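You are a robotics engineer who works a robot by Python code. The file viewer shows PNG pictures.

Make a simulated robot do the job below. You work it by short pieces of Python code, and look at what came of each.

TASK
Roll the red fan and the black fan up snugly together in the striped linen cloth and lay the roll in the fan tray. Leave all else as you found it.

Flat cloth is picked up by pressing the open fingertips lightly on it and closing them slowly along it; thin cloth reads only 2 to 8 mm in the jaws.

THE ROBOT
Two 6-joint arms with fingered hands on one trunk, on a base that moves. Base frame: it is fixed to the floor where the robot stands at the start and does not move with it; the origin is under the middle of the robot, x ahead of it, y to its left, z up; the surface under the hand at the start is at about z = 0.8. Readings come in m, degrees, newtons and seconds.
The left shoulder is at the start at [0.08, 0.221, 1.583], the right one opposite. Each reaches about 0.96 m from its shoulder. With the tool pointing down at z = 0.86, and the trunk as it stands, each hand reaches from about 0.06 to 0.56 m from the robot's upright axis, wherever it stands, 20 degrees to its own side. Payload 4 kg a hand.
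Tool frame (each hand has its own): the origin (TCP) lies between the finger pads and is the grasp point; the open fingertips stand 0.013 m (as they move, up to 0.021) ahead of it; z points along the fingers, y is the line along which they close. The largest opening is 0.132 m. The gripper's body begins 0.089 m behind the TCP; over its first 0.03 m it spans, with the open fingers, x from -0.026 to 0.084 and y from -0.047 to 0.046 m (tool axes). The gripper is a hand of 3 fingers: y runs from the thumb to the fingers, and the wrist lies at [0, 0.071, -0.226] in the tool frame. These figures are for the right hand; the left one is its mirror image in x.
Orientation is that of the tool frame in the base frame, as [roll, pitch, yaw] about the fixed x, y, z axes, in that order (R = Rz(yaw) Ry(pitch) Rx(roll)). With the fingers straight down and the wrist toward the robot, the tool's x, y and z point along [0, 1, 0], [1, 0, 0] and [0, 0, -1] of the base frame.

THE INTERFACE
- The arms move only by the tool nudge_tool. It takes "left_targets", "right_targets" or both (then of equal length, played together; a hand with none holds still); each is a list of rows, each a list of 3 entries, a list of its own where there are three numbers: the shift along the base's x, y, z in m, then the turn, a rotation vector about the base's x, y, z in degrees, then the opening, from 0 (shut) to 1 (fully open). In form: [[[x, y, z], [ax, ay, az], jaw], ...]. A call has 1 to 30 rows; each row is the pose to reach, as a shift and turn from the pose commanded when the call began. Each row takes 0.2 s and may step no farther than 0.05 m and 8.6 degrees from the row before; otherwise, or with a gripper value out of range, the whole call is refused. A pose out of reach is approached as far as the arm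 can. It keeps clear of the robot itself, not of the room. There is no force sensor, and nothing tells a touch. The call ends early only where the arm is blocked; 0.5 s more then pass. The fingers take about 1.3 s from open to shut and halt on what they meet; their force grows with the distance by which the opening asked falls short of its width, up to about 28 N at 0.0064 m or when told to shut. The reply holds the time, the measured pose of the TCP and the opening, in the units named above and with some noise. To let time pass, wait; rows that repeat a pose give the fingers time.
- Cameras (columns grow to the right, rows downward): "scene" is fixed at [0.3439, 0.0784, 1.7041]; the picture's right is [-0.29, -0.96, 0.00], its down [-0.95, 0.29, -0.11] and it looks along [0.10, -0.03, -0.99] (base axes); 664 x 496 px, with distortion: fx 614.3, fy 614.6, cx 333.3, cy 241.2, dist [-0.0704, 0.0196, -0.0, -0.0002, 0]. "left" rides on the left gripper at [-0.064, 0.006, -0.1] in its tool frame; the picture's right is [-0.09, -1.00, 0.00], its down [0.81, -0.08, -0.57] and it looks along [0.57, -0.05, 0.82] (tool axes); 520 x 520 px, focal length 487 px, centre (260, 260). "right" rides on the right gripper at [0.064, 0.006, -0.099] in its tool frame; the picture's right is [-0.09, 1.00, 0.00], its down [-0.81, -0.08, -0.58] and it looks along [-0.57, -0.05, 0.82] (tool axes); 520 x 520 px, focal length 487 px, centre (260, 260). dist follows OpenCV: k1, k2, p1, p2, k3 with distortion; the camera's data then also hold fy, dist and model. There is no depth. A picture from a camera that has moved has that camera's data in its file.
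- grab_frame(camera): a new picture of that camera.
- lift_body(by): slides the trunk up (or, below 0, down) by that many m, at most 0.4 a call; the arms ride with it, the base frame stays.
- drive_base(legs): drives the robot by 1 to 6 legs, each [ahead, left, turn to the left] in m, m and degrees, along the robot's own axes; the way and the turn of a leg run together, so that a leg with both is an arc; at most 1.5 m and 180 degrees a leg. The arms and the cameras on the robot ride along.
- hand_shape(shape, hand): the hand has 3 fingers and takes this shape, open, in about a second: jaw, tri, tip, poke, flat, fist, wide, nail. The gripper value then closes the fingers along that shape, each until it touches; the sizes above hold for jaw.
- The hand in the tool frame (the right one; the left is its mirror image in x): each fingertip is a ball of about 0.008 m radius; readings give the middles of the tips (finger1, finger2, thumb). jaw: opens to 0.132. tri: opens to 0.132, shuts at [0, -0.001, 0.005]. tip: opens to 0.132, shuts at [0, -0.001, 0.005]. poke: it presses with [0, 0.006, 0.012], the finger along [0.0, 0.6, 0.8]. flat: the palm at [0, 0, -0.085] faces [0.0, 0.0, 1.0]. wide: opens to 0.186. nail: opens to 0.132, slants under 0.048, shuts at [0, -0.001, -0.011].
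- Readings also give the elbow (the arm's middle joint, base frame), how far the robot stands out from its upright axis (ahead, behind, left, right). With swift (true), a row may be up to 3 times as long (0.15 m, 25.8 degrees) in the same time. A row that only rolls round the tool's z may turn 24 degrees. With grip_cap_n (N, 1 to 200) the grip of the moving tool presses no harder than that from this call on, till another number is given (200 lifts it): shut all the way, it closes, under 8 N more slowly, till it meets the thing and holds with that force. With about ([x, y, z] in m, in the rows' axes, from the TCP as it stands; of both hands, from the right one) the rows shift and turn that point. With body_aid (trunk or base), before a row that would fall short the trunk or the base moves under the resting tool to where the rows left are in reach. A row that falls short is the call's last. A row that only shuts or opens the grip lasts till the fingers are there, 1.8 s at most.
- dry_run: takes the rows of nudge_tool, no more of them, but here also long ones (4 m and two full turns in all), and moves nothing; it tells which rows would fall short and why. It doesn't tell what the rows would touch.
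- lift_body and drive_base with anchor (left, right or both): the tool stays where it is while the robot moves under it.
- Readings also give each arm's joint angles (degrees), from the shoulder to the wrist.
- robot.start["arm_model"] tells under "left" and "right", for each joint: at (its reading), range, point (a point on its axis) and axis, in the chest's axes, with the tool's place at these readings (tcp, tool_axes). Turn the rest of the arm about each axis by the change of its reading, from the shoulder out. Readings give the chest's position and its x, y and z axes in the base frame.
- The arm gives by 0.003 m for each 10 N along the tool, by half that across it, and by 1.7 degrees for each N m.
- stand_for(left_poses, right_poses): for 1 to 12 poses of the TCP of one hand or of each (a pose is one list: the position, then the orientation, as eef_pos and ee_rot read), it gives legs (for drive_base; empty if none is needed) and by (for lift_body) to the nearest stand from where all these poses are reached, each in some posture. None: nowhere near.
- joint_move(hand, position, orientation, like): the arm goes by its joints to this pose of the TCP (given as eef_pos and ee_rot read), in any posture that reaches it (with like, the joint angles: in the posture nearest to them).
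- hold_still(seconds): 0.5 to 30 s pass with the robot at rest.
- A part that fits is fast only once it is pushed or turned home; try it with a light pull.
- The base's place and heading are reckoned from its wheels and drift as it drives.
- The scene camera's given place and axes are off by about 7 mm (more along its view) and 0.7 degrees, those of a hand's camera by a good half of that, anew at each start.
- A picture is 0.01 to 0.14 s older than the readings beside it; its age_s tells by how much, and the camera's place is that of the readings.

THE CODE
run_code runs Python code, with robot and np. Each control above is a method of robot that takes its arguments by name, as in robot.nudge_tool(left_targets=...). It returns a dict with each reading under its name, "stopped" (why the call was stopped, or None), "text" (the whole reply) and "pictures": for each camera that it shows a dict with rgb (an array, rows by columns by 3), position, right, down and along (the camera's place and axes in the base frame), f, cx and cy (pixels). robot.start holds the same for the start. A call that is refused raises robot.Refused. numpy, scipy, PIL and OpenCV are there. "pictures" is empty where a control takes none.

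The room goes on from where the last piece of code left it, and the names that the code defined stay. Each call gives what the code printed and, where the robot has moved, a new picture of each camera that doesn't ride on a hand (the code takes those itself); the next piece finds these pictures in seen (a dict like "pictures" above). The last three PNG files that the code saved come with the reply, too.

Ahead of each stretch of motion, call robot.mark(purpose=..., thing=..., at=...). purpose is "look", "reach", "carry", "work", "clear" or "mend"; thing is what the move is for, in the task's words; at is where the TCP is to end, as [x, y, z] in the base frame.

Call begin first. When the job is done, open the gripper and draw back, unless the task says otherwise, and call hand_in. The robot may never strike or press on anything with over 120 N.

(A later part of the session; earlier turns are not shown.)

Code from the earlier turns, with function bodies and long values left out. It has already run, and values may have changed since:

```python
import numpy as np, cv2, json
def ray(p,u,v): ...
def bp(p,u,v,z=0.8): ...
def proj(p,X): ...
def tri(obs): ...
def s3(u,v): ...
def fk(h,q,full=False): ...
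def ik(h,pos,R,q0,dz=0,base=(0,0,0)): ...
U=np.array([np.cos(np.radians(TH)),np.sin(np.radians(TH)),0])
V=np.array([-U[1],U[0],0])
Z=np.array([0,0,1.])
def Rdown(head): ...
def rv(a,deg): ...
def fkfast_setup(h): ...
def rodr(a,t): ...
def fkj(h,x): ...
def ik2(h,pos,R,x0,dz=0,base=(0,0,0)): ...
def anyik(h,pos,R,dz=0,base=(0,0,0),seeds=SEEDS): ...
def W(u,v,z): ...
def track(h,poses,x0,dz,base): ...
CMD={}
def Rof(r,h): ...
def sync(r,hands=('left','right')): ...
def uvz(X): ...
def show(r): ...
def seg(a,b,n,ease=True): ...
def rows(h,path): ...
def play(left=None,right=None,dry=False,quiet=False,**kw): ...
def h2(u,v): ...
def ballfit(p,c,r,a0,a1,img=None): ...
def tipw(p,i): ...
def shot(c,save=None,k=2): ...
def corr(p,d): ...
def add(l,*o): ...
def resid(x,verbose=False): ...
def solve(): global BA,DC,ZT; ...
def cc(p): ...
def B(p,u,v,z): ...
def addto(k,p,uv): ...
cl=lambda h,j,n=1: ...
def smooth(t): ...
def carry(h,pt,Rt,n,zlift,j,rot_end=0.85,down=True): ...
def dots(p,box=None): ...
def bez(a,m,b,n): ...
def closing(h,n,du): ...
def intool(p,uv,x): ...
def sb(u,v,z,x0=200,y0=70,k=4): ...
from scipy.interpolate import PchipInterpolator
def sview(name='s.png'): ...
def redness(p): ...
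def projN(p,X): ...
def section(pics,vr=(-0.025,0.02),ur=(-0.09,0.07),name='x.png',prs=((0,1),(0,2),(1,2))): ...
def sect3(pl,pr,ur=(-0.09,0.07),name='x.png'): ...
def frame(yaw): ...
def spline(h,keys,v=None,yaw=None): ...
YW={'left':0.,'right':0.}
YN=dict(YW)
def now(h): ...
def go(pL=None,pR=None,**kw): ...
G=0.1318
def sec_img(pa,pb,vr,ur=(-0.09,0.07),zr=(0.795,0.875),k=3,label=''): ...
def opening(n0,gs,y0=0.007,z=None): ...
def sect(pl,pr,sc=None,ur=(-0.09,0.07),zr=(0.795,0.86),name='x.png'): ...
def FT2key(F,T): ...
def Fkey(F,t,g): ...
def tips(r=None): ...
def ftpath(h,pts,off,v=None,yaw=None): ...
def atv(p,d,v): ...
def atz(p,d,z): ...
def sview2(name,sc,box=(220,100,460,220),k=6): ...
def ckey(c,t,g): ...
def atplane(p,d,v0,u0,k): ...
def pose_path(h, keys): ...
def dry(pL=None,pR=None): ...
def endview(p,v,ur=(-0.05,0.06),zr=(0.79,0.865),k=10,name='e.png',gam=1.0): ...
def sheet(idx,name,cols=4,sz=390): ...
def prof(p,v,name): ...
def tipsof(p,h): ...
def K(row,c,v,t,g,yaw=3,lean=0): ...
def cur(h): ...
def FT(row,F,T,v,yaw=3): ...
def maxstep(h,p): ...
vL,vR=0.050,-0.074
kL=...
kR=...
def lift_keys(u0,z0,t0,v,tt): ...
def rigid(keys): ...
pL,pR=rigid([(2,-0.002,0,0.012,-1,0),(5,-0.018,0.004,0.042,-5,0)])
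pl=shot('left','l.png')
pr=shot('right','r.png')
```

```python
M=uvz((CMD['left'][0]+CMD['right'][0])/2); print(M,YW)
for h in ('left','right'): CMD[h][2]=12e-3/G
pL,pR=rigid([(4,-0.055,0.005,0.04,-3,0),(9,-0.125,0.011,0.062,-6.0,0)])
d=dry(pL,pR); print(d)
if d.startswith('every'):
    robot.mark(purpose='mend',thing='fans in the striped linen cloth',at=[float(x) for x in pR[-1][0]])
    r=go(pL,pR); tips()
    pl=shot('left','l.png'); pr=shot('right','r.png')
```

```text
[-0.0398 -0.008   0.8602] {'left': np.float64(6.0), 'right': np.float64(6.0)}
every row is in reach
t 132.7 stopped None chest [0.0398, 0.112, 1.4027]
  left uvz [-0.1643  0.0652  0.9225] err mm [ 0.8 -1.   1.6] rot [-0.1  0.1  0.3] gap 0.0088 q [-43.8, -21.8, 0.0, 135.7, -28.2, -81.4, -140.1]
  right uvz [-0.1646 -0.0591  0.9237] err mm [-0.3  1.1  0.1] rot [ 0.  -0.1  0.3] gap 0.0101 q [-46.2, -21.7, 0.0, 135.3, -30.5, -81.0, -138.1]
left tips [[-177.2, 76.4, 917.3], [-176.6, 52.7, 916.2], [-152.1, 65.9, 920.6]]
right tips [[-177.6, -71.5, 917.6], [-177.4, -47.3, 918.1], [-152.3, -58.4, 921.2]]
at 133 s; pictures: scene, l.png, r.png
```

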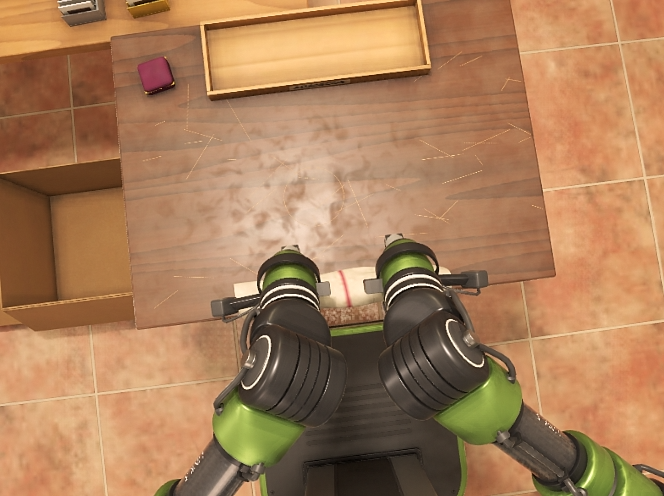

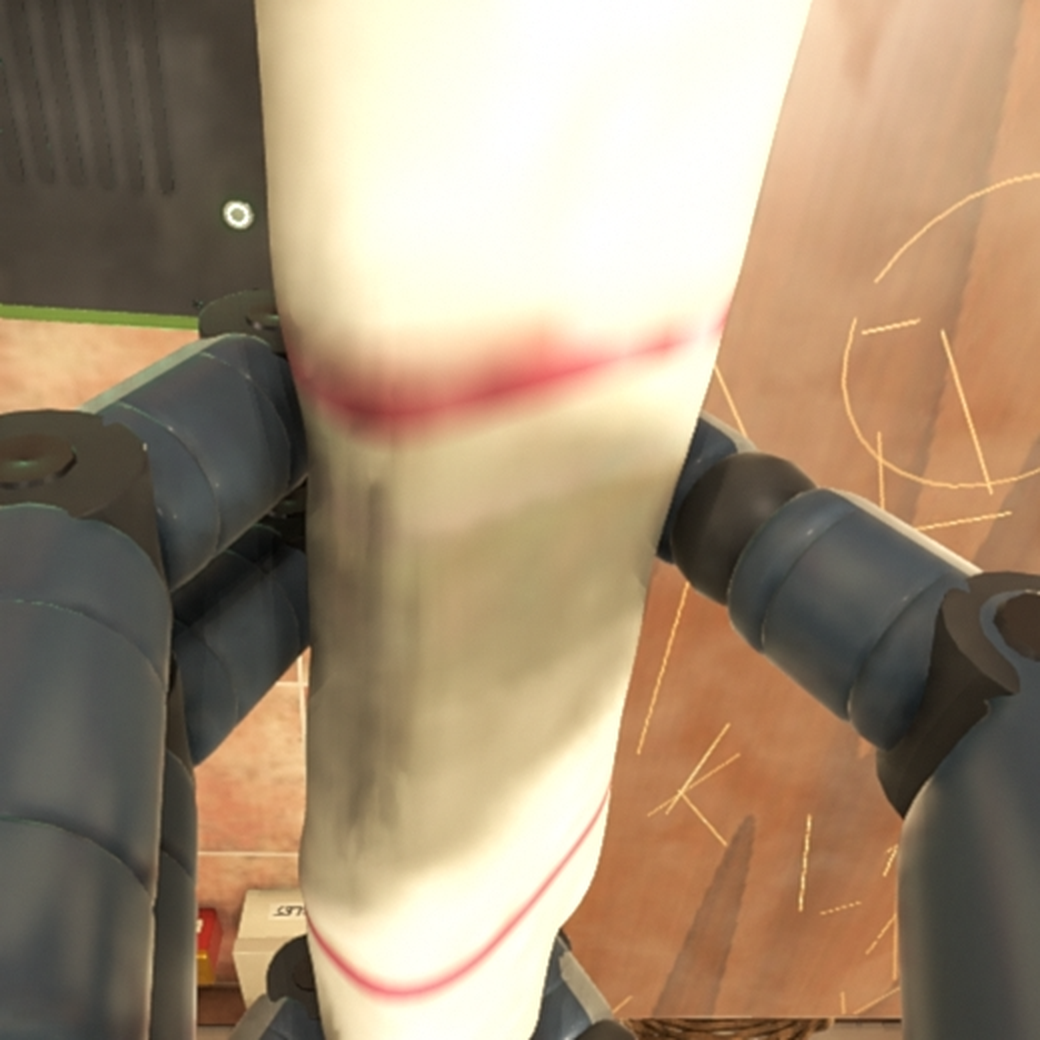

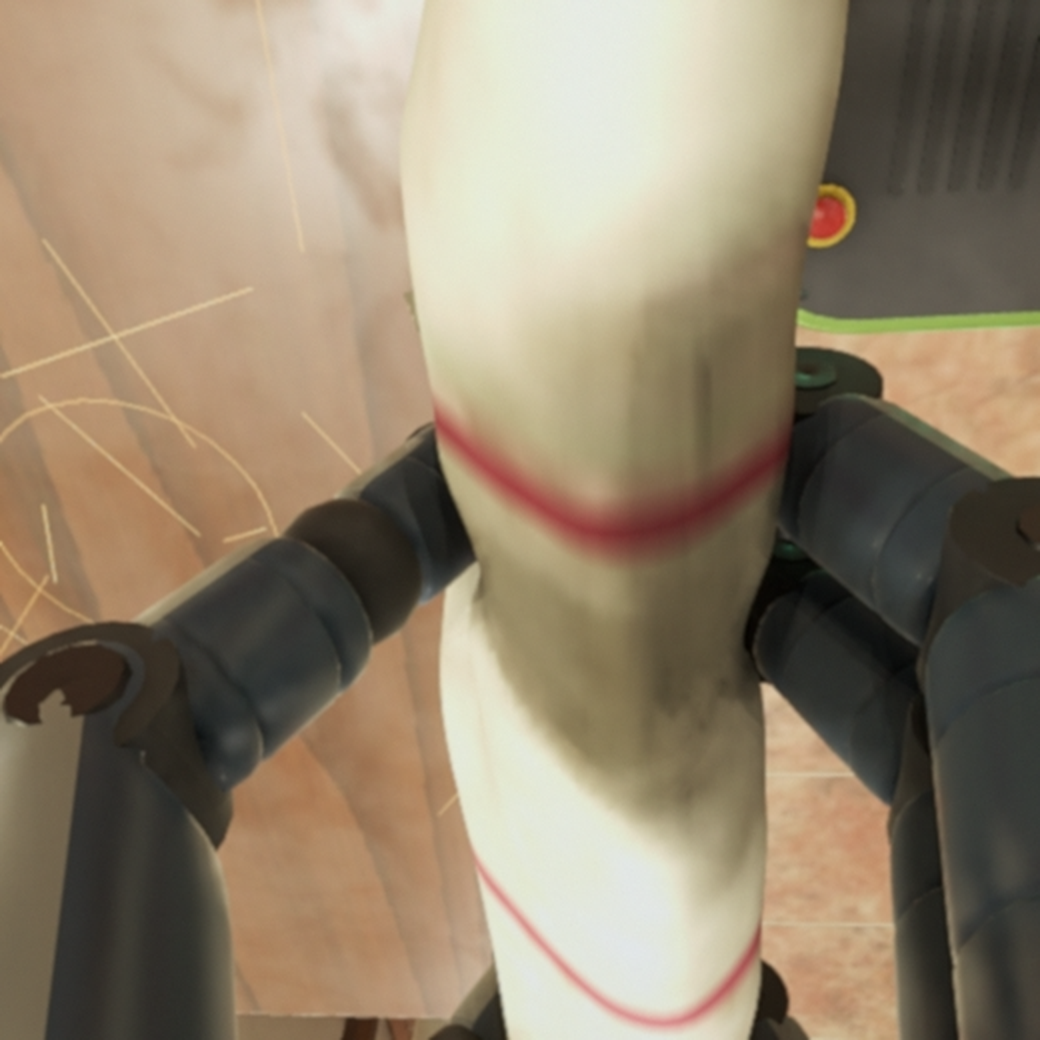

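```python
M=uvz((CMD['left'][0]+CMD['right'][0])/2); print(M,YW)
pL,pR=rigid([(3,0.020,0,-0.036,0,0),(9,0.082,0,-0.092,0,1.5),(11,0.096,0,-0.1035,0,3)])
robot.mark(purpose='mend',thing='fans in the striped linen cloth',at=[float(x) for x in pR[-1][0]])
r=go(pL,pR); tips()
pl=shot('left','l.png'); pr=shot('right','r.png'); sview()
```

```text
[-0.1648  0.003   0.9222] {'left': np.float64(0.0), 'right': np.float64(0.0)}
t 135.8 stopped None chest [0.0413, 0.1119, 1.4041]
  left uvz [-0.0686  0.0645  0.8181] err mm [ 0.5 -1.8  0.7] rot [-0.2 -0.1  0.1] gap 0.0087 q [-29.9, -10.9, 0.0, 110.1, -20.4, -64.9, -147.0]
  right uvz [-0.0687 -0.0583  0.8197] err mm [-0.3  2.  -0.4] rot [0.1 0.  0.3] gap 0.0108 q [-31.7, -11.1, 0.0, 110.1, -22.4, -64.0, -144.8]
left tips [[-81.7, 75.6, 813.6], [-81.2, 51.9, 812.4], [-56.4, 65.1, 815.6]]
right tips [[-81.9, -70.6, 814.2], [-81.7, -46.4, 814.8], [-56.5, -57.6, 816.5]]
at 136 s; pictures: scene, l.png, r.png, s.png
```

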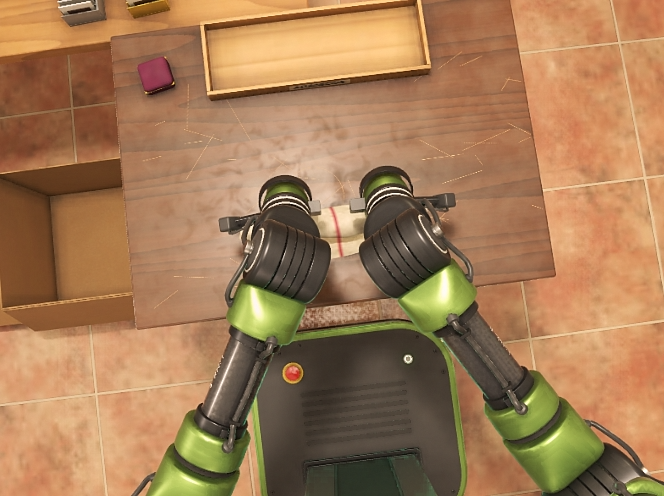

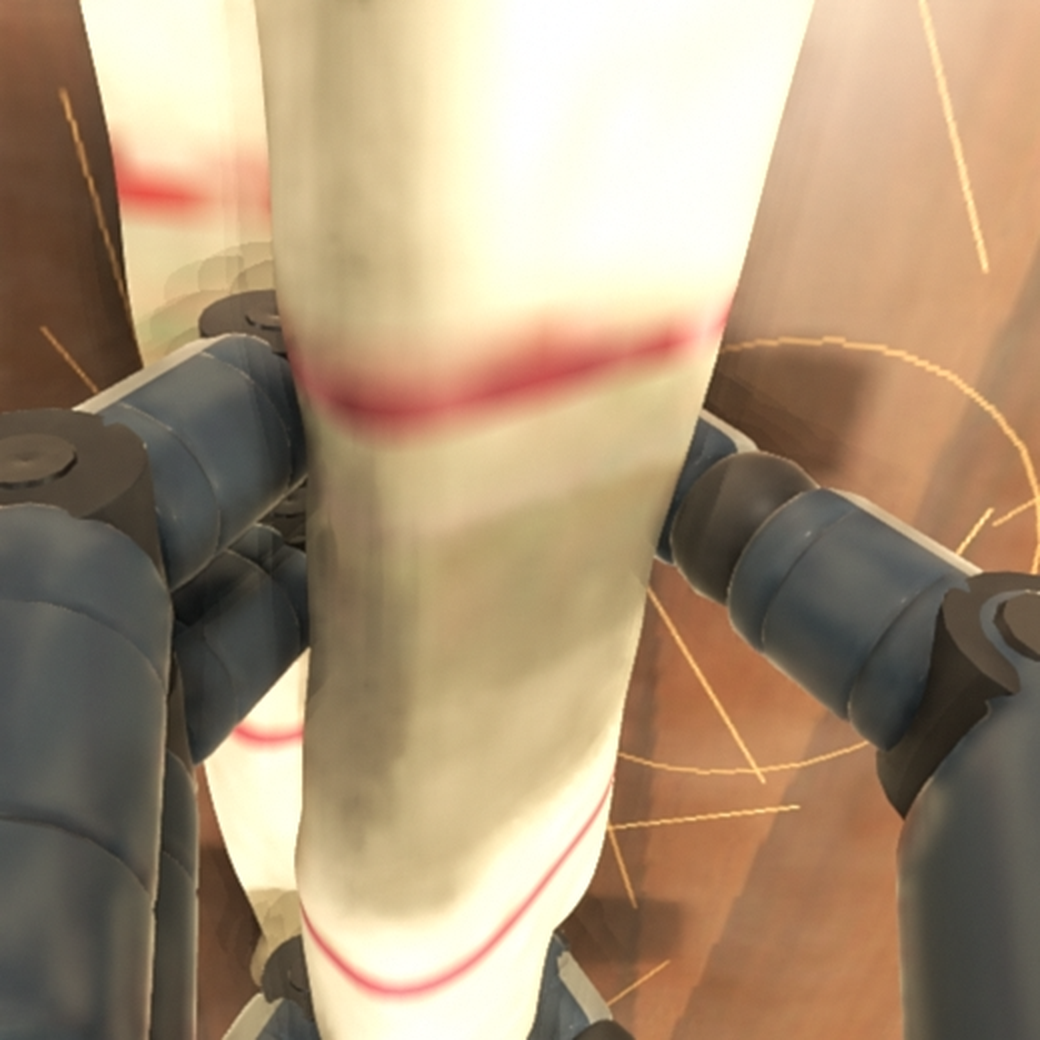

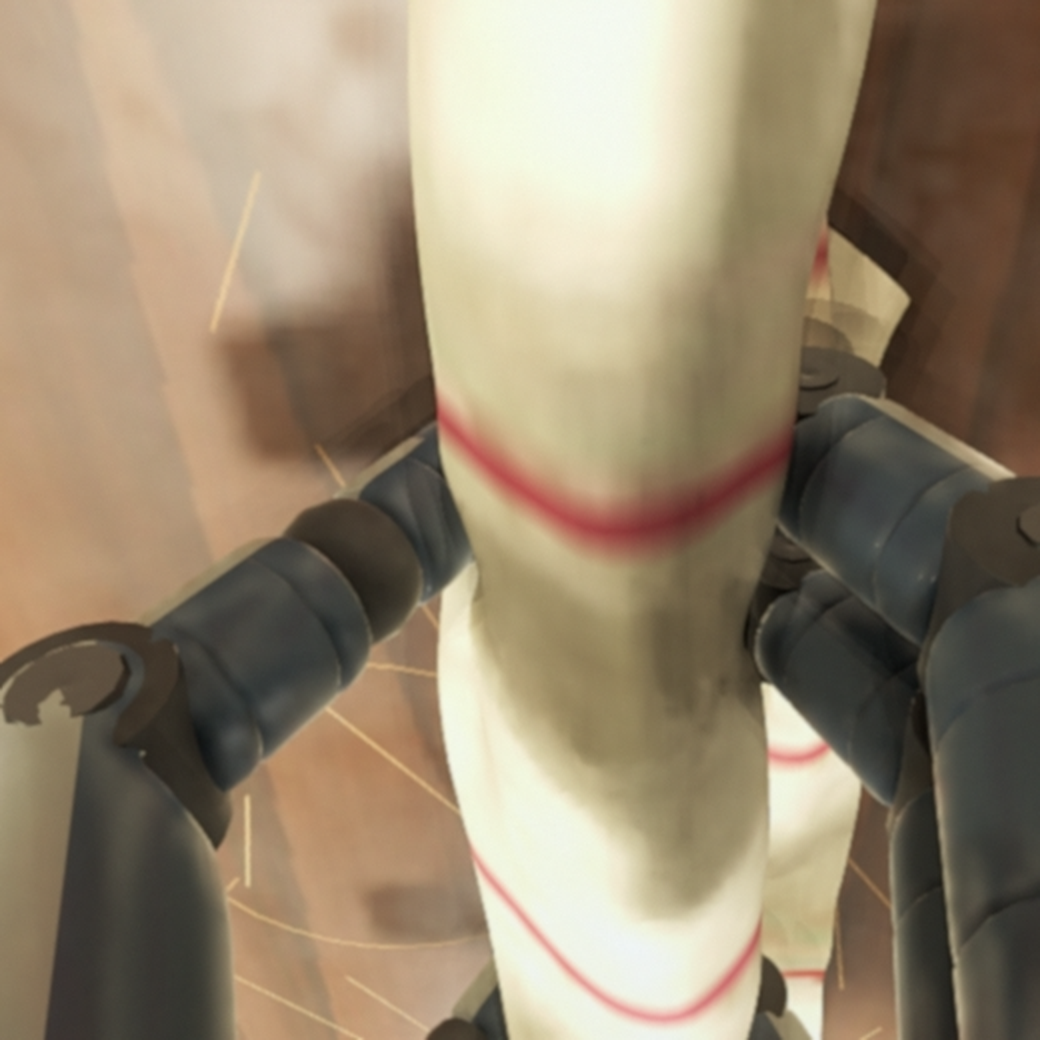

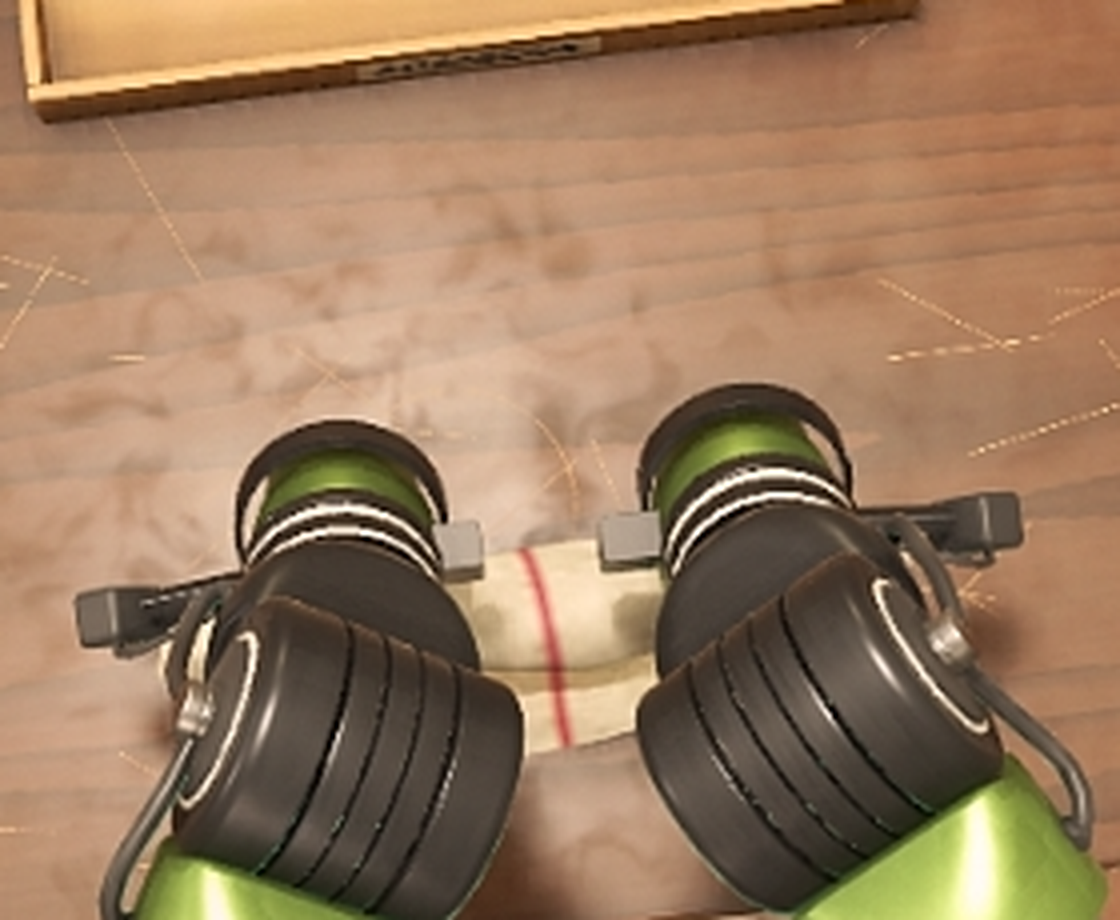

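```python
def both(keys,vL=None,vR=None,yaw=0,duL=0,duR=0,dzL=0,dzR=0):
    # keys: (row,(u,z) mm,tilt,gap)
    out=[]
    for h,v,du,dz in (('left',vL,duL,dzL),('right',vR,duR,dzR)):
        c=cur(h); v=c[2] if v is None else v; n=keys[-1][0]
        out.append(pose_path(h,[c]+[K(r_,(p_[0]+du,p_[1]+dz),c[2]+(v-c[2])*smooth(r_/n),t,g,c[6]+(yaw-c[6])*smooth(r_/n)) for r_,p_,t,g in keys]))
    return out
print(cur('left'),cur('right'))
pL,pR=both([(3,(-68,814.5),0,32),(7,(-68,815.5),0,66),(9,(-69,830),0,72),(12,(-78,866),0,72)])
robot.mark(purpose='clear',thing='fans in the striped linen cloth',at=[float(x) for x in pR[-1][0]])
r=go(pL,pR); tips()
pl=shot('left','l.png'); pr=shot('right','r.png'); sect(pl,pr,ur=(-0.16,0.0))
```

```text
(0, np.float64(-0.06914193574898517), np.float64(0.06623452727621573), np.float64(0.8173956218192766), np.float64(0.4999455189073637), 0, np.float64(0.0), 12.0) (0, np.float64(-0.06837959321211853), np.float64(-0.06023452727621576), np.float64(0.8200887946311953), np.float64(-1.0000544686438393), 0, np.float64(0.0), 12.0)
t 140.0 stopped None chest [0.0405, 0.1119, 1.4038]
  left uvz [-0.0776  0.0658  0.8711] err mm [ 0.4 -0.4  0.5] rot [-0.3 -0.1  0.2] gap 0.072 q [-30.7, -11.4, 0.0, 119.1, -20.0, -72.7, -149.3]
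  right uvz [-0.0784 -0.0582  0.8689] err mm [-0.4  2.  -1.7] rot [-0.2 -0.1  0.4] gap 0.0721 q [-32.4, -10.7, 0.0, 118.3, -21.1, -73.4, -148.0]
left tips [[-120.3, 77.9, 864.7], [-121.7, 53.5, 866.0], [-32.7, 66.4, 867.0]]
right tips [[-122.8, -70.1, 863.1], [-122.6, -46.9, 864.2], [-34.3, -58.0, 865.5]]
at 140 s; pictures: scene, l.png, r.png, x.png
```

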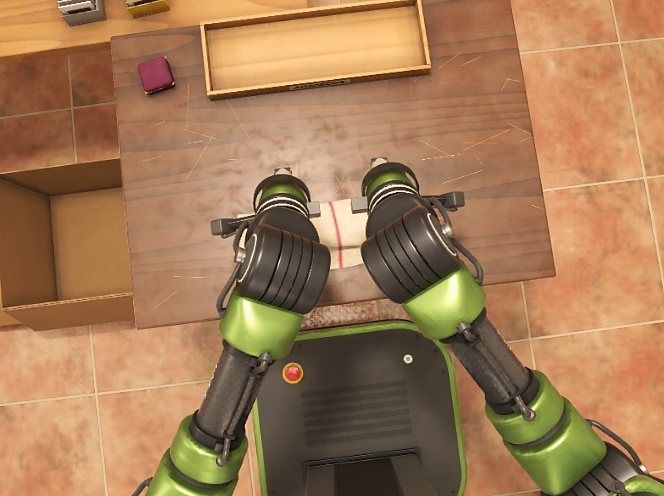

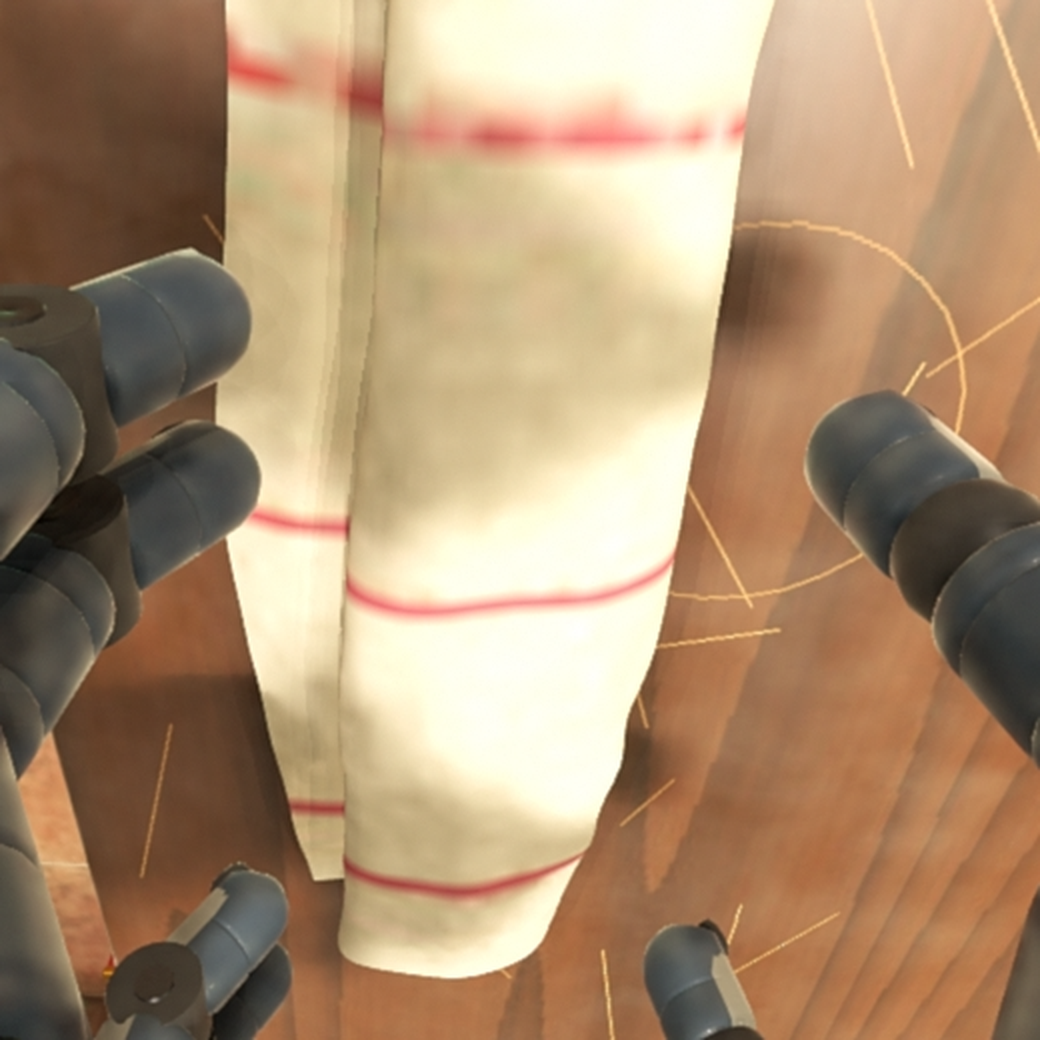

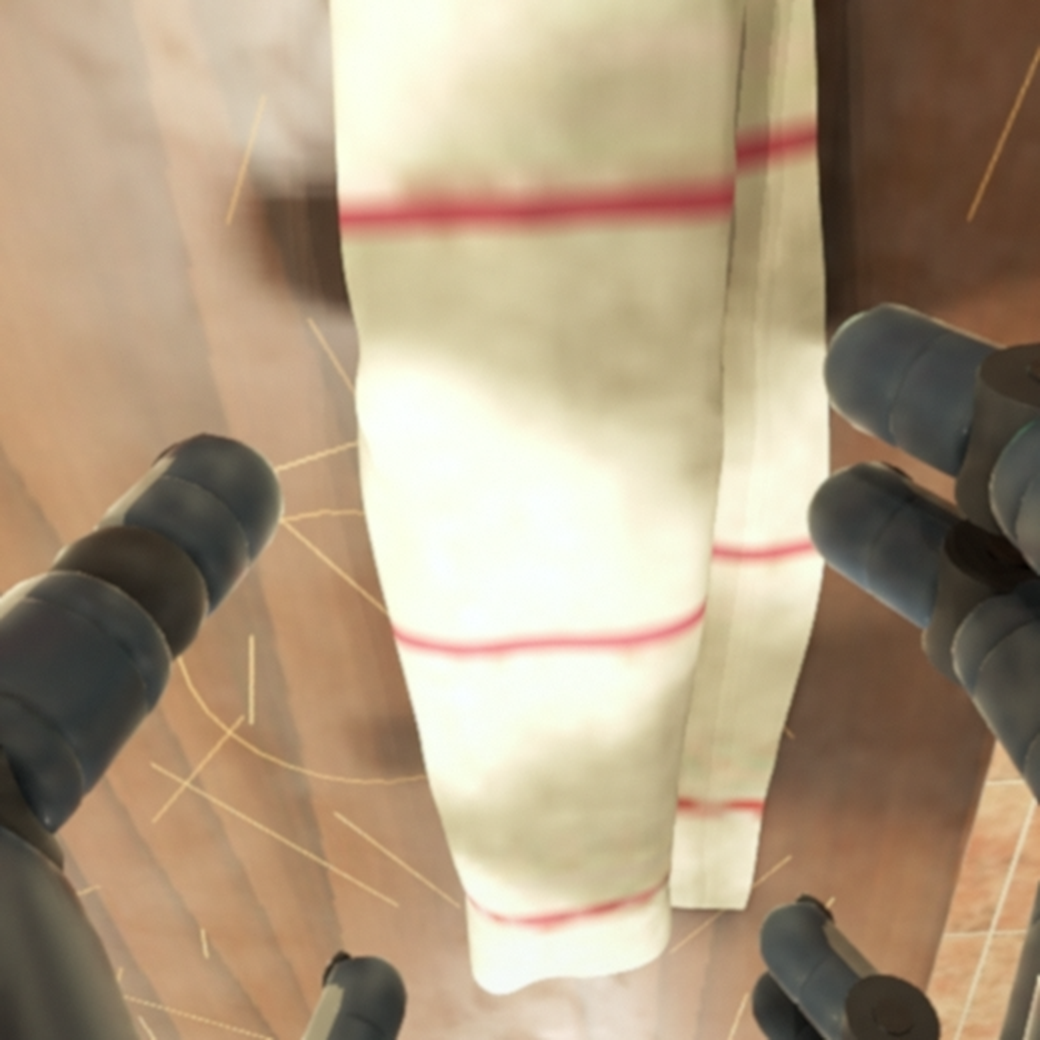

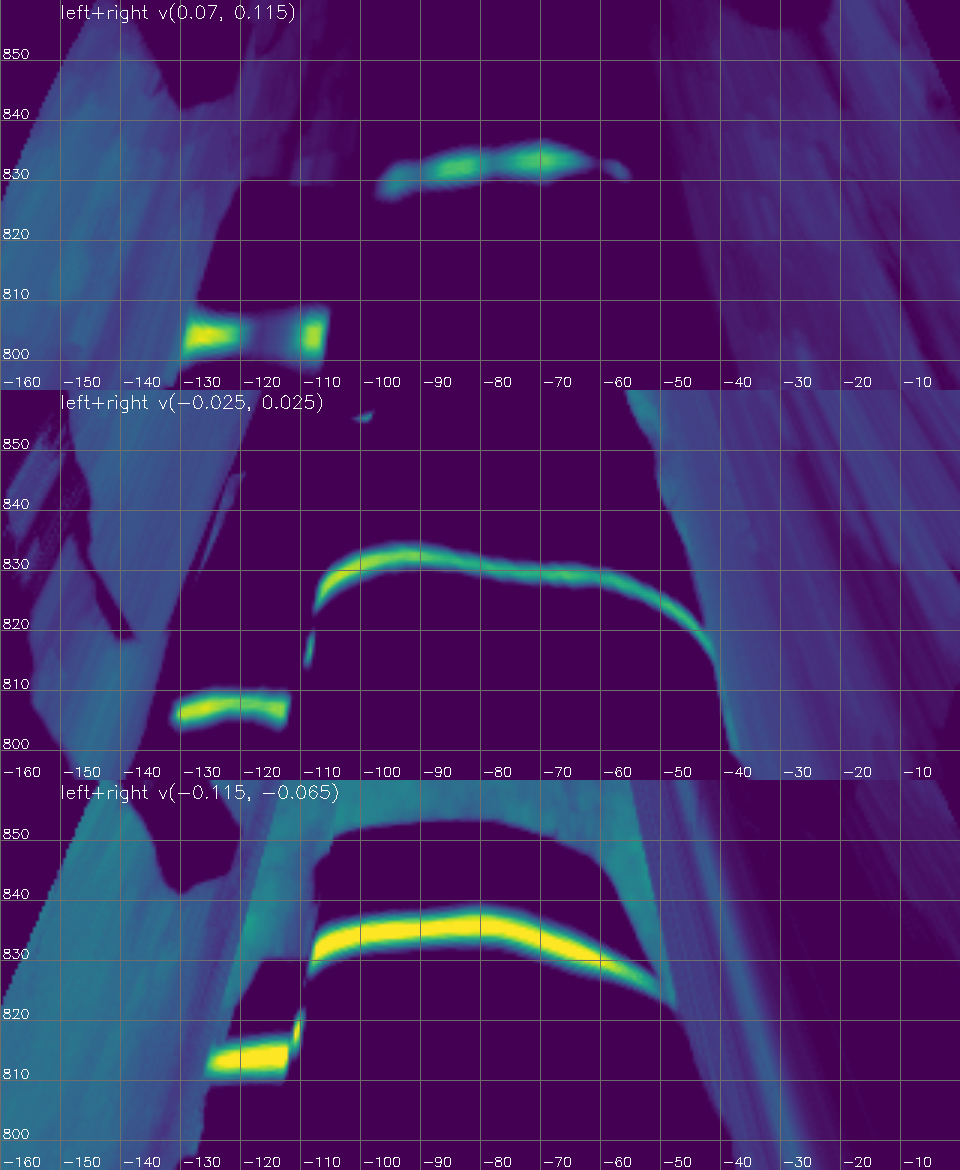

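```python
print('tail edge L',[atz(pl,d,0.804).tolist() for d in [(226,20),(222,250),(218,400),(228,540)]])
print('tail edge R',[atz(pr,d,z).tolist() for d,z in [((812,20),.813),((822,250),.812),((829,450),.808),((818,600),.806)]])
def FTt(row,F,t,g,v,yaw=0):
    d=g+17; T=(F[0]+d*np.cos(np.radians(t-0.8)),F[1]-d*np.sin(np.radians(t-0.8))); return FT(row,F,T,v,yaw)
vL,vR=0.066,-0.060
kL=[cur('left'),FTt(3,(-121,835),-18,72,vL),FTt(6,(-120,809.0),-26,72,vL),FTt(7,(-121,808.6),-26,72,vL),FTt(12,(-155,808.6),-26,72,vL)]
kR=[cur('right'),FTt(3,(-122,835),-18,72,vR),FTt(6,(-121,812.5),-26,72,vR),FTt(7,(-122,811.5),-26,72,vR),FTt(12,(-155,811.2),-26,72,vR)]
pL=pose_path('left',kL); pR=pose_path('right',kR); print(maxstep('left',pL)); d=dry(pL,pR); print(d)
```

```text
tail edge L [[-128.7, 99.3, 804.0], [-132.4, 61.6, 804.0], [-135.8, 30.6, 804.0], [-136.6, -4.4, 804.0]]
tail edge R [[-122.9, -101.0, 813.0], [-128.1, -64.8, 812.0], [-134.5, -21.7, 808.0], [-136.6, 19.1, 806.0]]
(np.float64(7.266392955005557), np.float64(0.010741920130399402))
every row is in reach
at 140 s; pictures: scene
```

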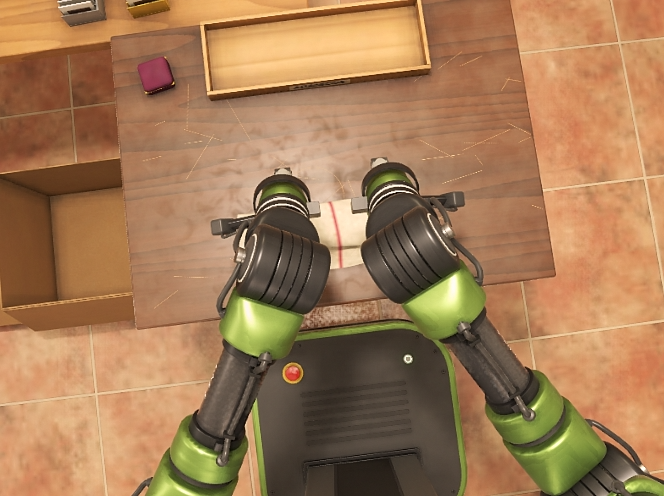

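```python
pL=pose_path('left',kL); pR=pose_path('right',kR)
robot.mark(purpose='work',thing='striped linen cloth',at=[float(x) for x in pR[-1][0]])
r=go(pL,pR); tips()
pl=shot('left','l.png'); pr=shot('right','r.png'); sect(pl,pr,ur=(-0.18,-0.02))
```

```text
t 143.1 stopped None chest [0.0405, 0.1115, 1.4022]
  left uvz [-0.1169  0.0664  0.8342] err mm [0.8 0.4 1.6] rot [ 0.1  0.  -0.1] gap 0.0726 q [-50.3, -27.9, 0.0, 116.1, -61.1, -53.1, -106.9]
  right uvz [-0.1172 -0.0585  0.8339] err mm [ 0.5  1.5 -1.3] rot [-0.1  0.   0.2] gap 0.0721 q [-51.9, -26.6, 0.0, 115.4, -61.3, -54.9, -106.5]
left tips [[-154.6, 78.7, 809.1], [-154.4, 54.5, 810.2], [-74.7, 66.8, 850.1]]
right tips [[-155.0, -71.0, 810.6], [-154.9, -47.1, 810.4], [-76.0, -58.4, 850.1]]
at 143 s; pictures: scene, l.png, r.png, x.png
```

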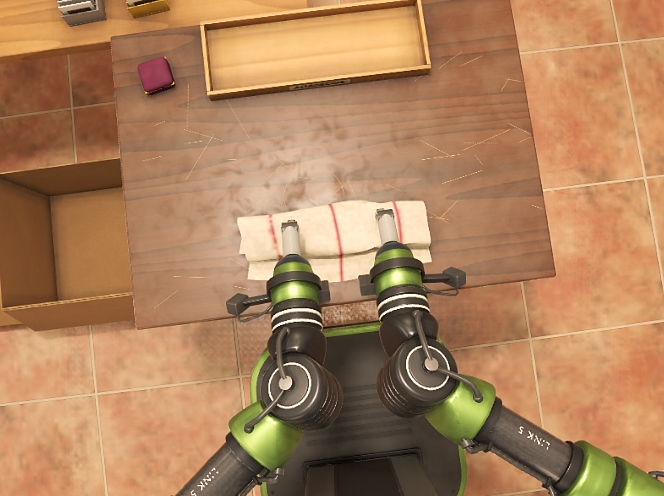

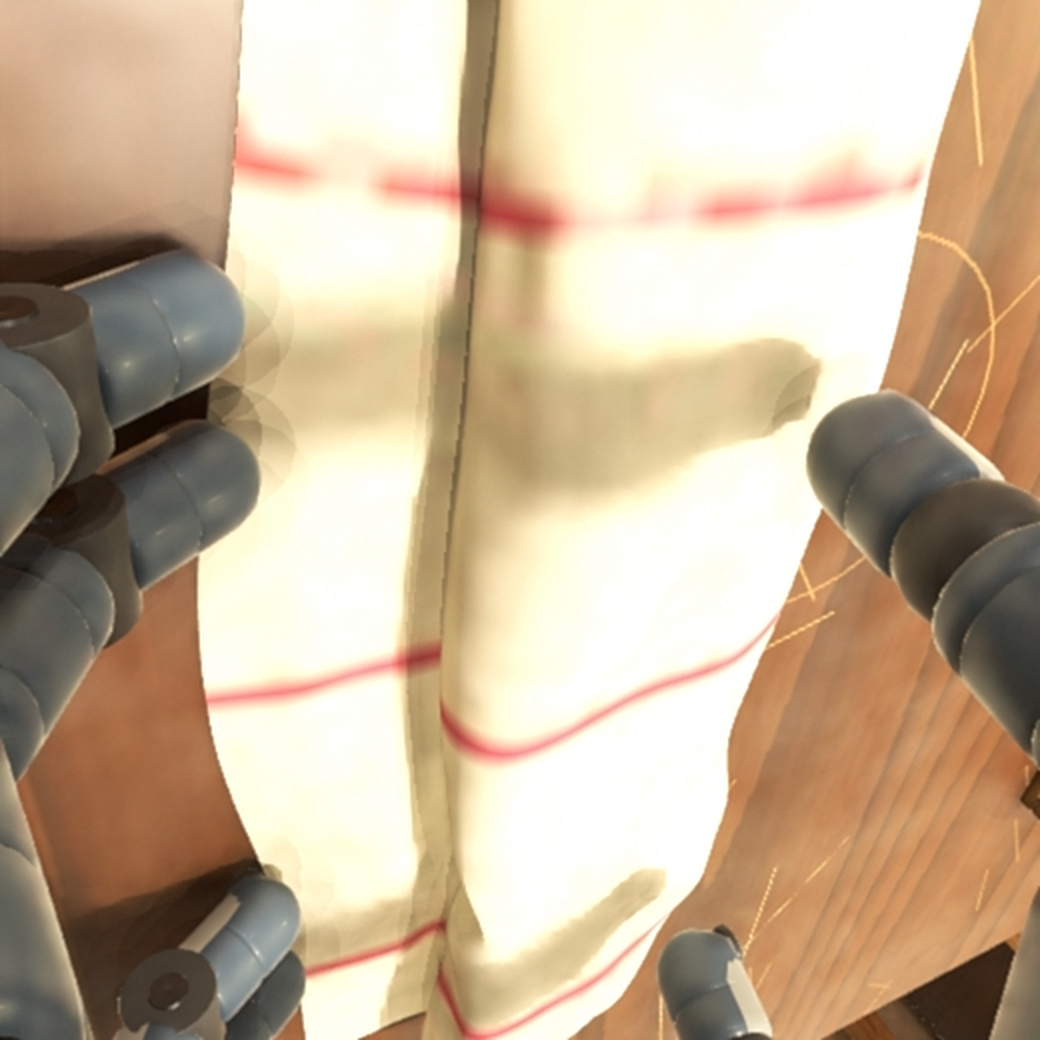

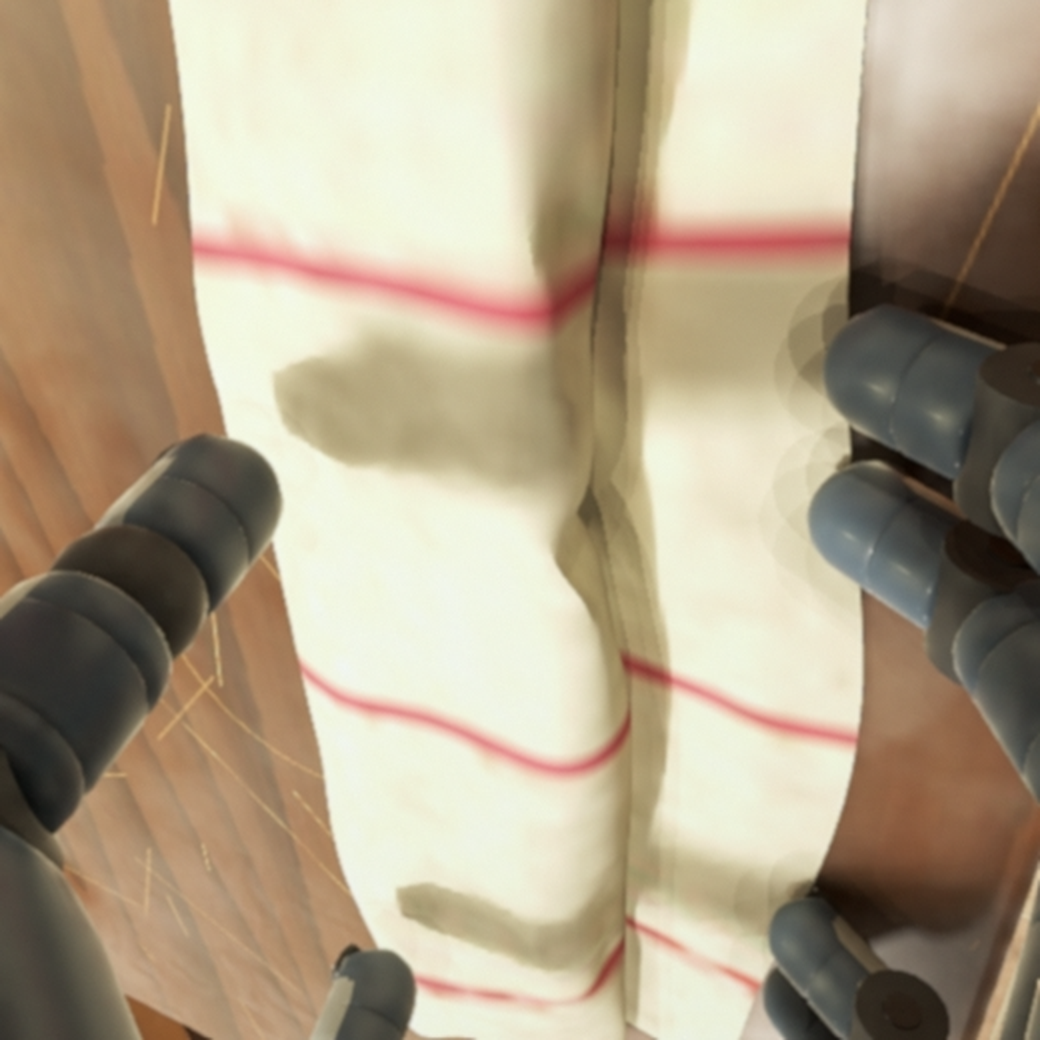

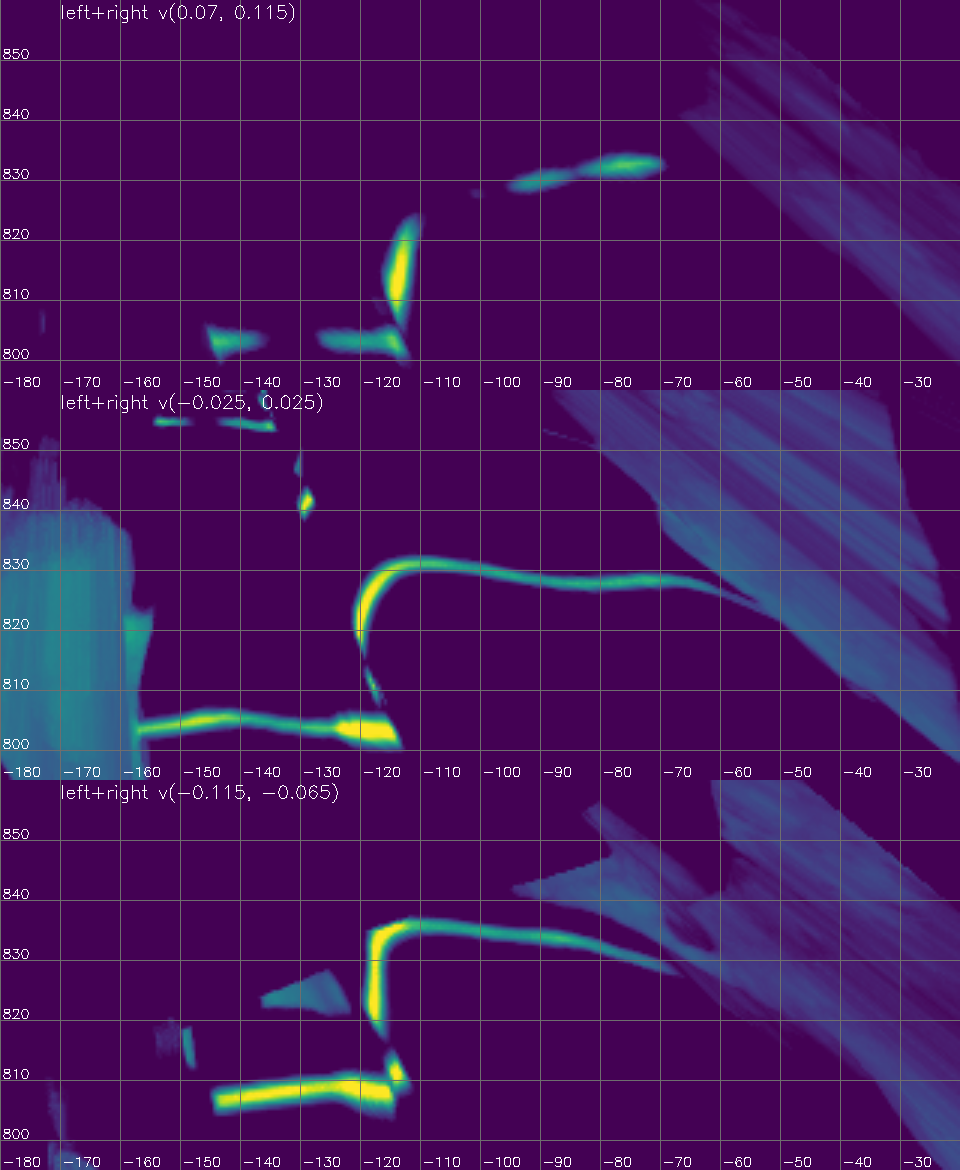

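```python
def FTs(h,pts,v,dz=0,du=0,yaw=0): return [cur(h)]+[FT(n,(F[0]+du,F[1]+dz),(T[0]+du,T[1]+dz),v,yaw) for n,F,T in pts]
def pinchpts(e):
    return [(3,(-156,819),(-108,849)),(5,(e-3,826),(-124,844)),(8,(e,808.3),(-126,820)),(12,(e,808),(e+47,811)),(13,(e,808),(e+47,808.3)),(17,(e+15,808),(e+46,808.3)),(21,(e+28,808.2),(e+45,808.6))]
kL=FTs('left',pinchpts(-150),vL); kR=FTs('right',pinchpts(-148),vR,dz=1.5)
pL=pose_path('left',kL); pR=pose_path('right',kR); print(maxstep('left',pL),maxstep('right',pR)); d=dry(pL,pR); print(d)
for k in kL: print(np.round(k,3))
```

```text
(np.float64(6.12036571623053), np.float64(0.009498965507931436)) (np.float64(6.731998775057022), np.float64(0.009500227970695649))
every row is in reach
[  0.     -0.118   0.066   0.833 -26.027   0.      0.     72.   ]
[  3.     -0.135   0.066   0.838 -30.791   0.      0.     39.604]
[  5.     -0.141   0.066   0.839 -29.813   0.      0.     17.132]
[  8.     -0.14    0.066   0.818 -23.413   0.      0.      9.7  ]
[12.    -0.127  0.066  0.814 -2.192  0.     0.    30.096]
[13.    -0.127  0.066  0.813  1.097  0.     0.    30.001]
[17.    -0.12   0.066  0.813  1.664  0.     0.    14.001]
[21.    -0.114  0.066  0.813  2.699  0.     0.     0.005]
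at 143 s; pictures: scene
```

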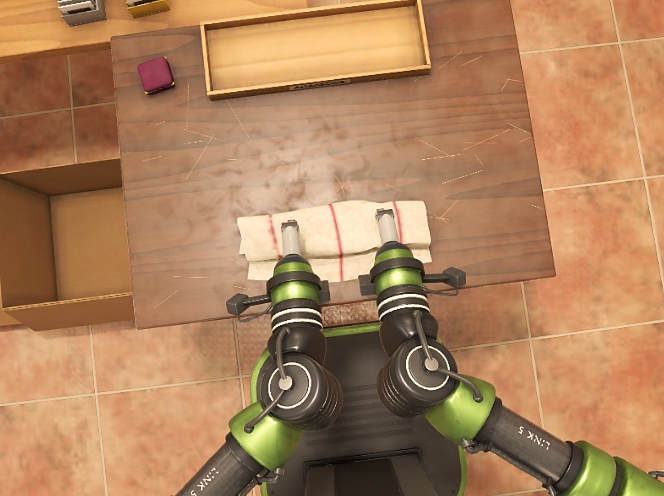

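```python
eL=[atz(pl,d,0.803) for d in [(228,255),(210,400),(199,590)]]; eR=[atz(pr,d,0.805) for d in [(849,280),(851,445),(862,610)]]
print(eL,eR)
eLu=float(np.interp(66,[e[1] for e in eL][::-1],[e[0] for e in eL][::-1])); eRu=float(np.interp(-60,[e[1] for e in eR],[e[0] for e in eR])); print(eLu,eRu)
eLu+=6; eRu+=6
kL=FTs('left',pinchpts(eLu)[:5],vL); kR=FTs('right',pinchpts(eRu)[:5],vR,dz=1.5)
for kk,e in ((kL,eLu),(kR,eRu)): print(e,[np.round(k[[4,7]],1).tolist() for k in np.array(kk)])
```

```text
[array([-146.6,   82.5,  803. ]), array([-150.8,   62.4,  803. ]), array([-155.5,   29.8,  803. ])] [array([-148.1,  -78.1,  805. ]), array([-151.,  -54.,  805.]), array([-155.8,  -24.8,  805. ])]
-150.04776119402985 -150.2780082987552
-144.04776119402985 [[-26.0, 72.0], [-30.8, 39.6], [-35.6, 12.2], [-29.8, 4.5], [-2.2, 30.1], [1.1, 30.0]]
-144.2780082987552 [[-26.0, 72.0], [-30.8, 39.6], [-35.4, 12.4], [-29.5, 4.7], [-2.2, 30.1], [1.1, 30.0]]
at 143 s; pictures: none, as the robot has not moved
```

```python
e=-146.0
pts=[(3,(-156,819),(-108,849)),(5,(-152,827),(-124,844)),(8,(e,808.3),(-125,819)),(12,(e,808),(e+46,811)),(13,(e,808),(e+46,808.3))]
pL=pose_path('left',FTs('left',pts,vL)); pR=pose_path('right',FTs('right',pts,vR,dz=1.5)); print(maxstep('left',pL),maxstep('right',pR))
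robot.mark(purpose='reach',thing='striped linen cloth',at=[float(x) for x in pR[-1][0]])
r=go(pL,pR,grip_cap_n=15); tips()
pl=shot('left','l.png'); pr=shot('right','r.png'); sect(pl,pr,ur=(-0.18,-0.02))
```

```text
(np.float64(6.471463091351827), np.float64(0.01010036253021804)) (np.float64(6.471463091351809), np.float64(0.01010036253021804))
t 146.4 stopped None chest [0.0412, 0.1118, 1.4033]
  left uvz [-0.1239  0.065   0.8137] err mm [-0.5 -1.   0.9] rot [-0.1  0.1 -0.1] gap 0.0238 q [-35.4, -17.7, 0.0, 115.0, -23.4, -65.8, -141.0]
  right uvz [-0.1238 -0.059   0.8138] err mm [-0.4  1.  -0.5] rot [-0.2 -0.1  0.1] gap 0.0246 q [-36.9, -16.9, 0.0, 114.4, -24.4, -66.7, -139.6]
left tips [[-140.4, 76.8, 812.1], [-138.9, 52.6, 812.1], [-116.2, 64.5, 814.7]]
right tips [[-141.5, -71.2, 810.6], [-141.0, -47.1, 811.0], [-113.2, -58.9, 813.6]]
at 147 s; pictures: scene, l.png, r.png, x.png
```

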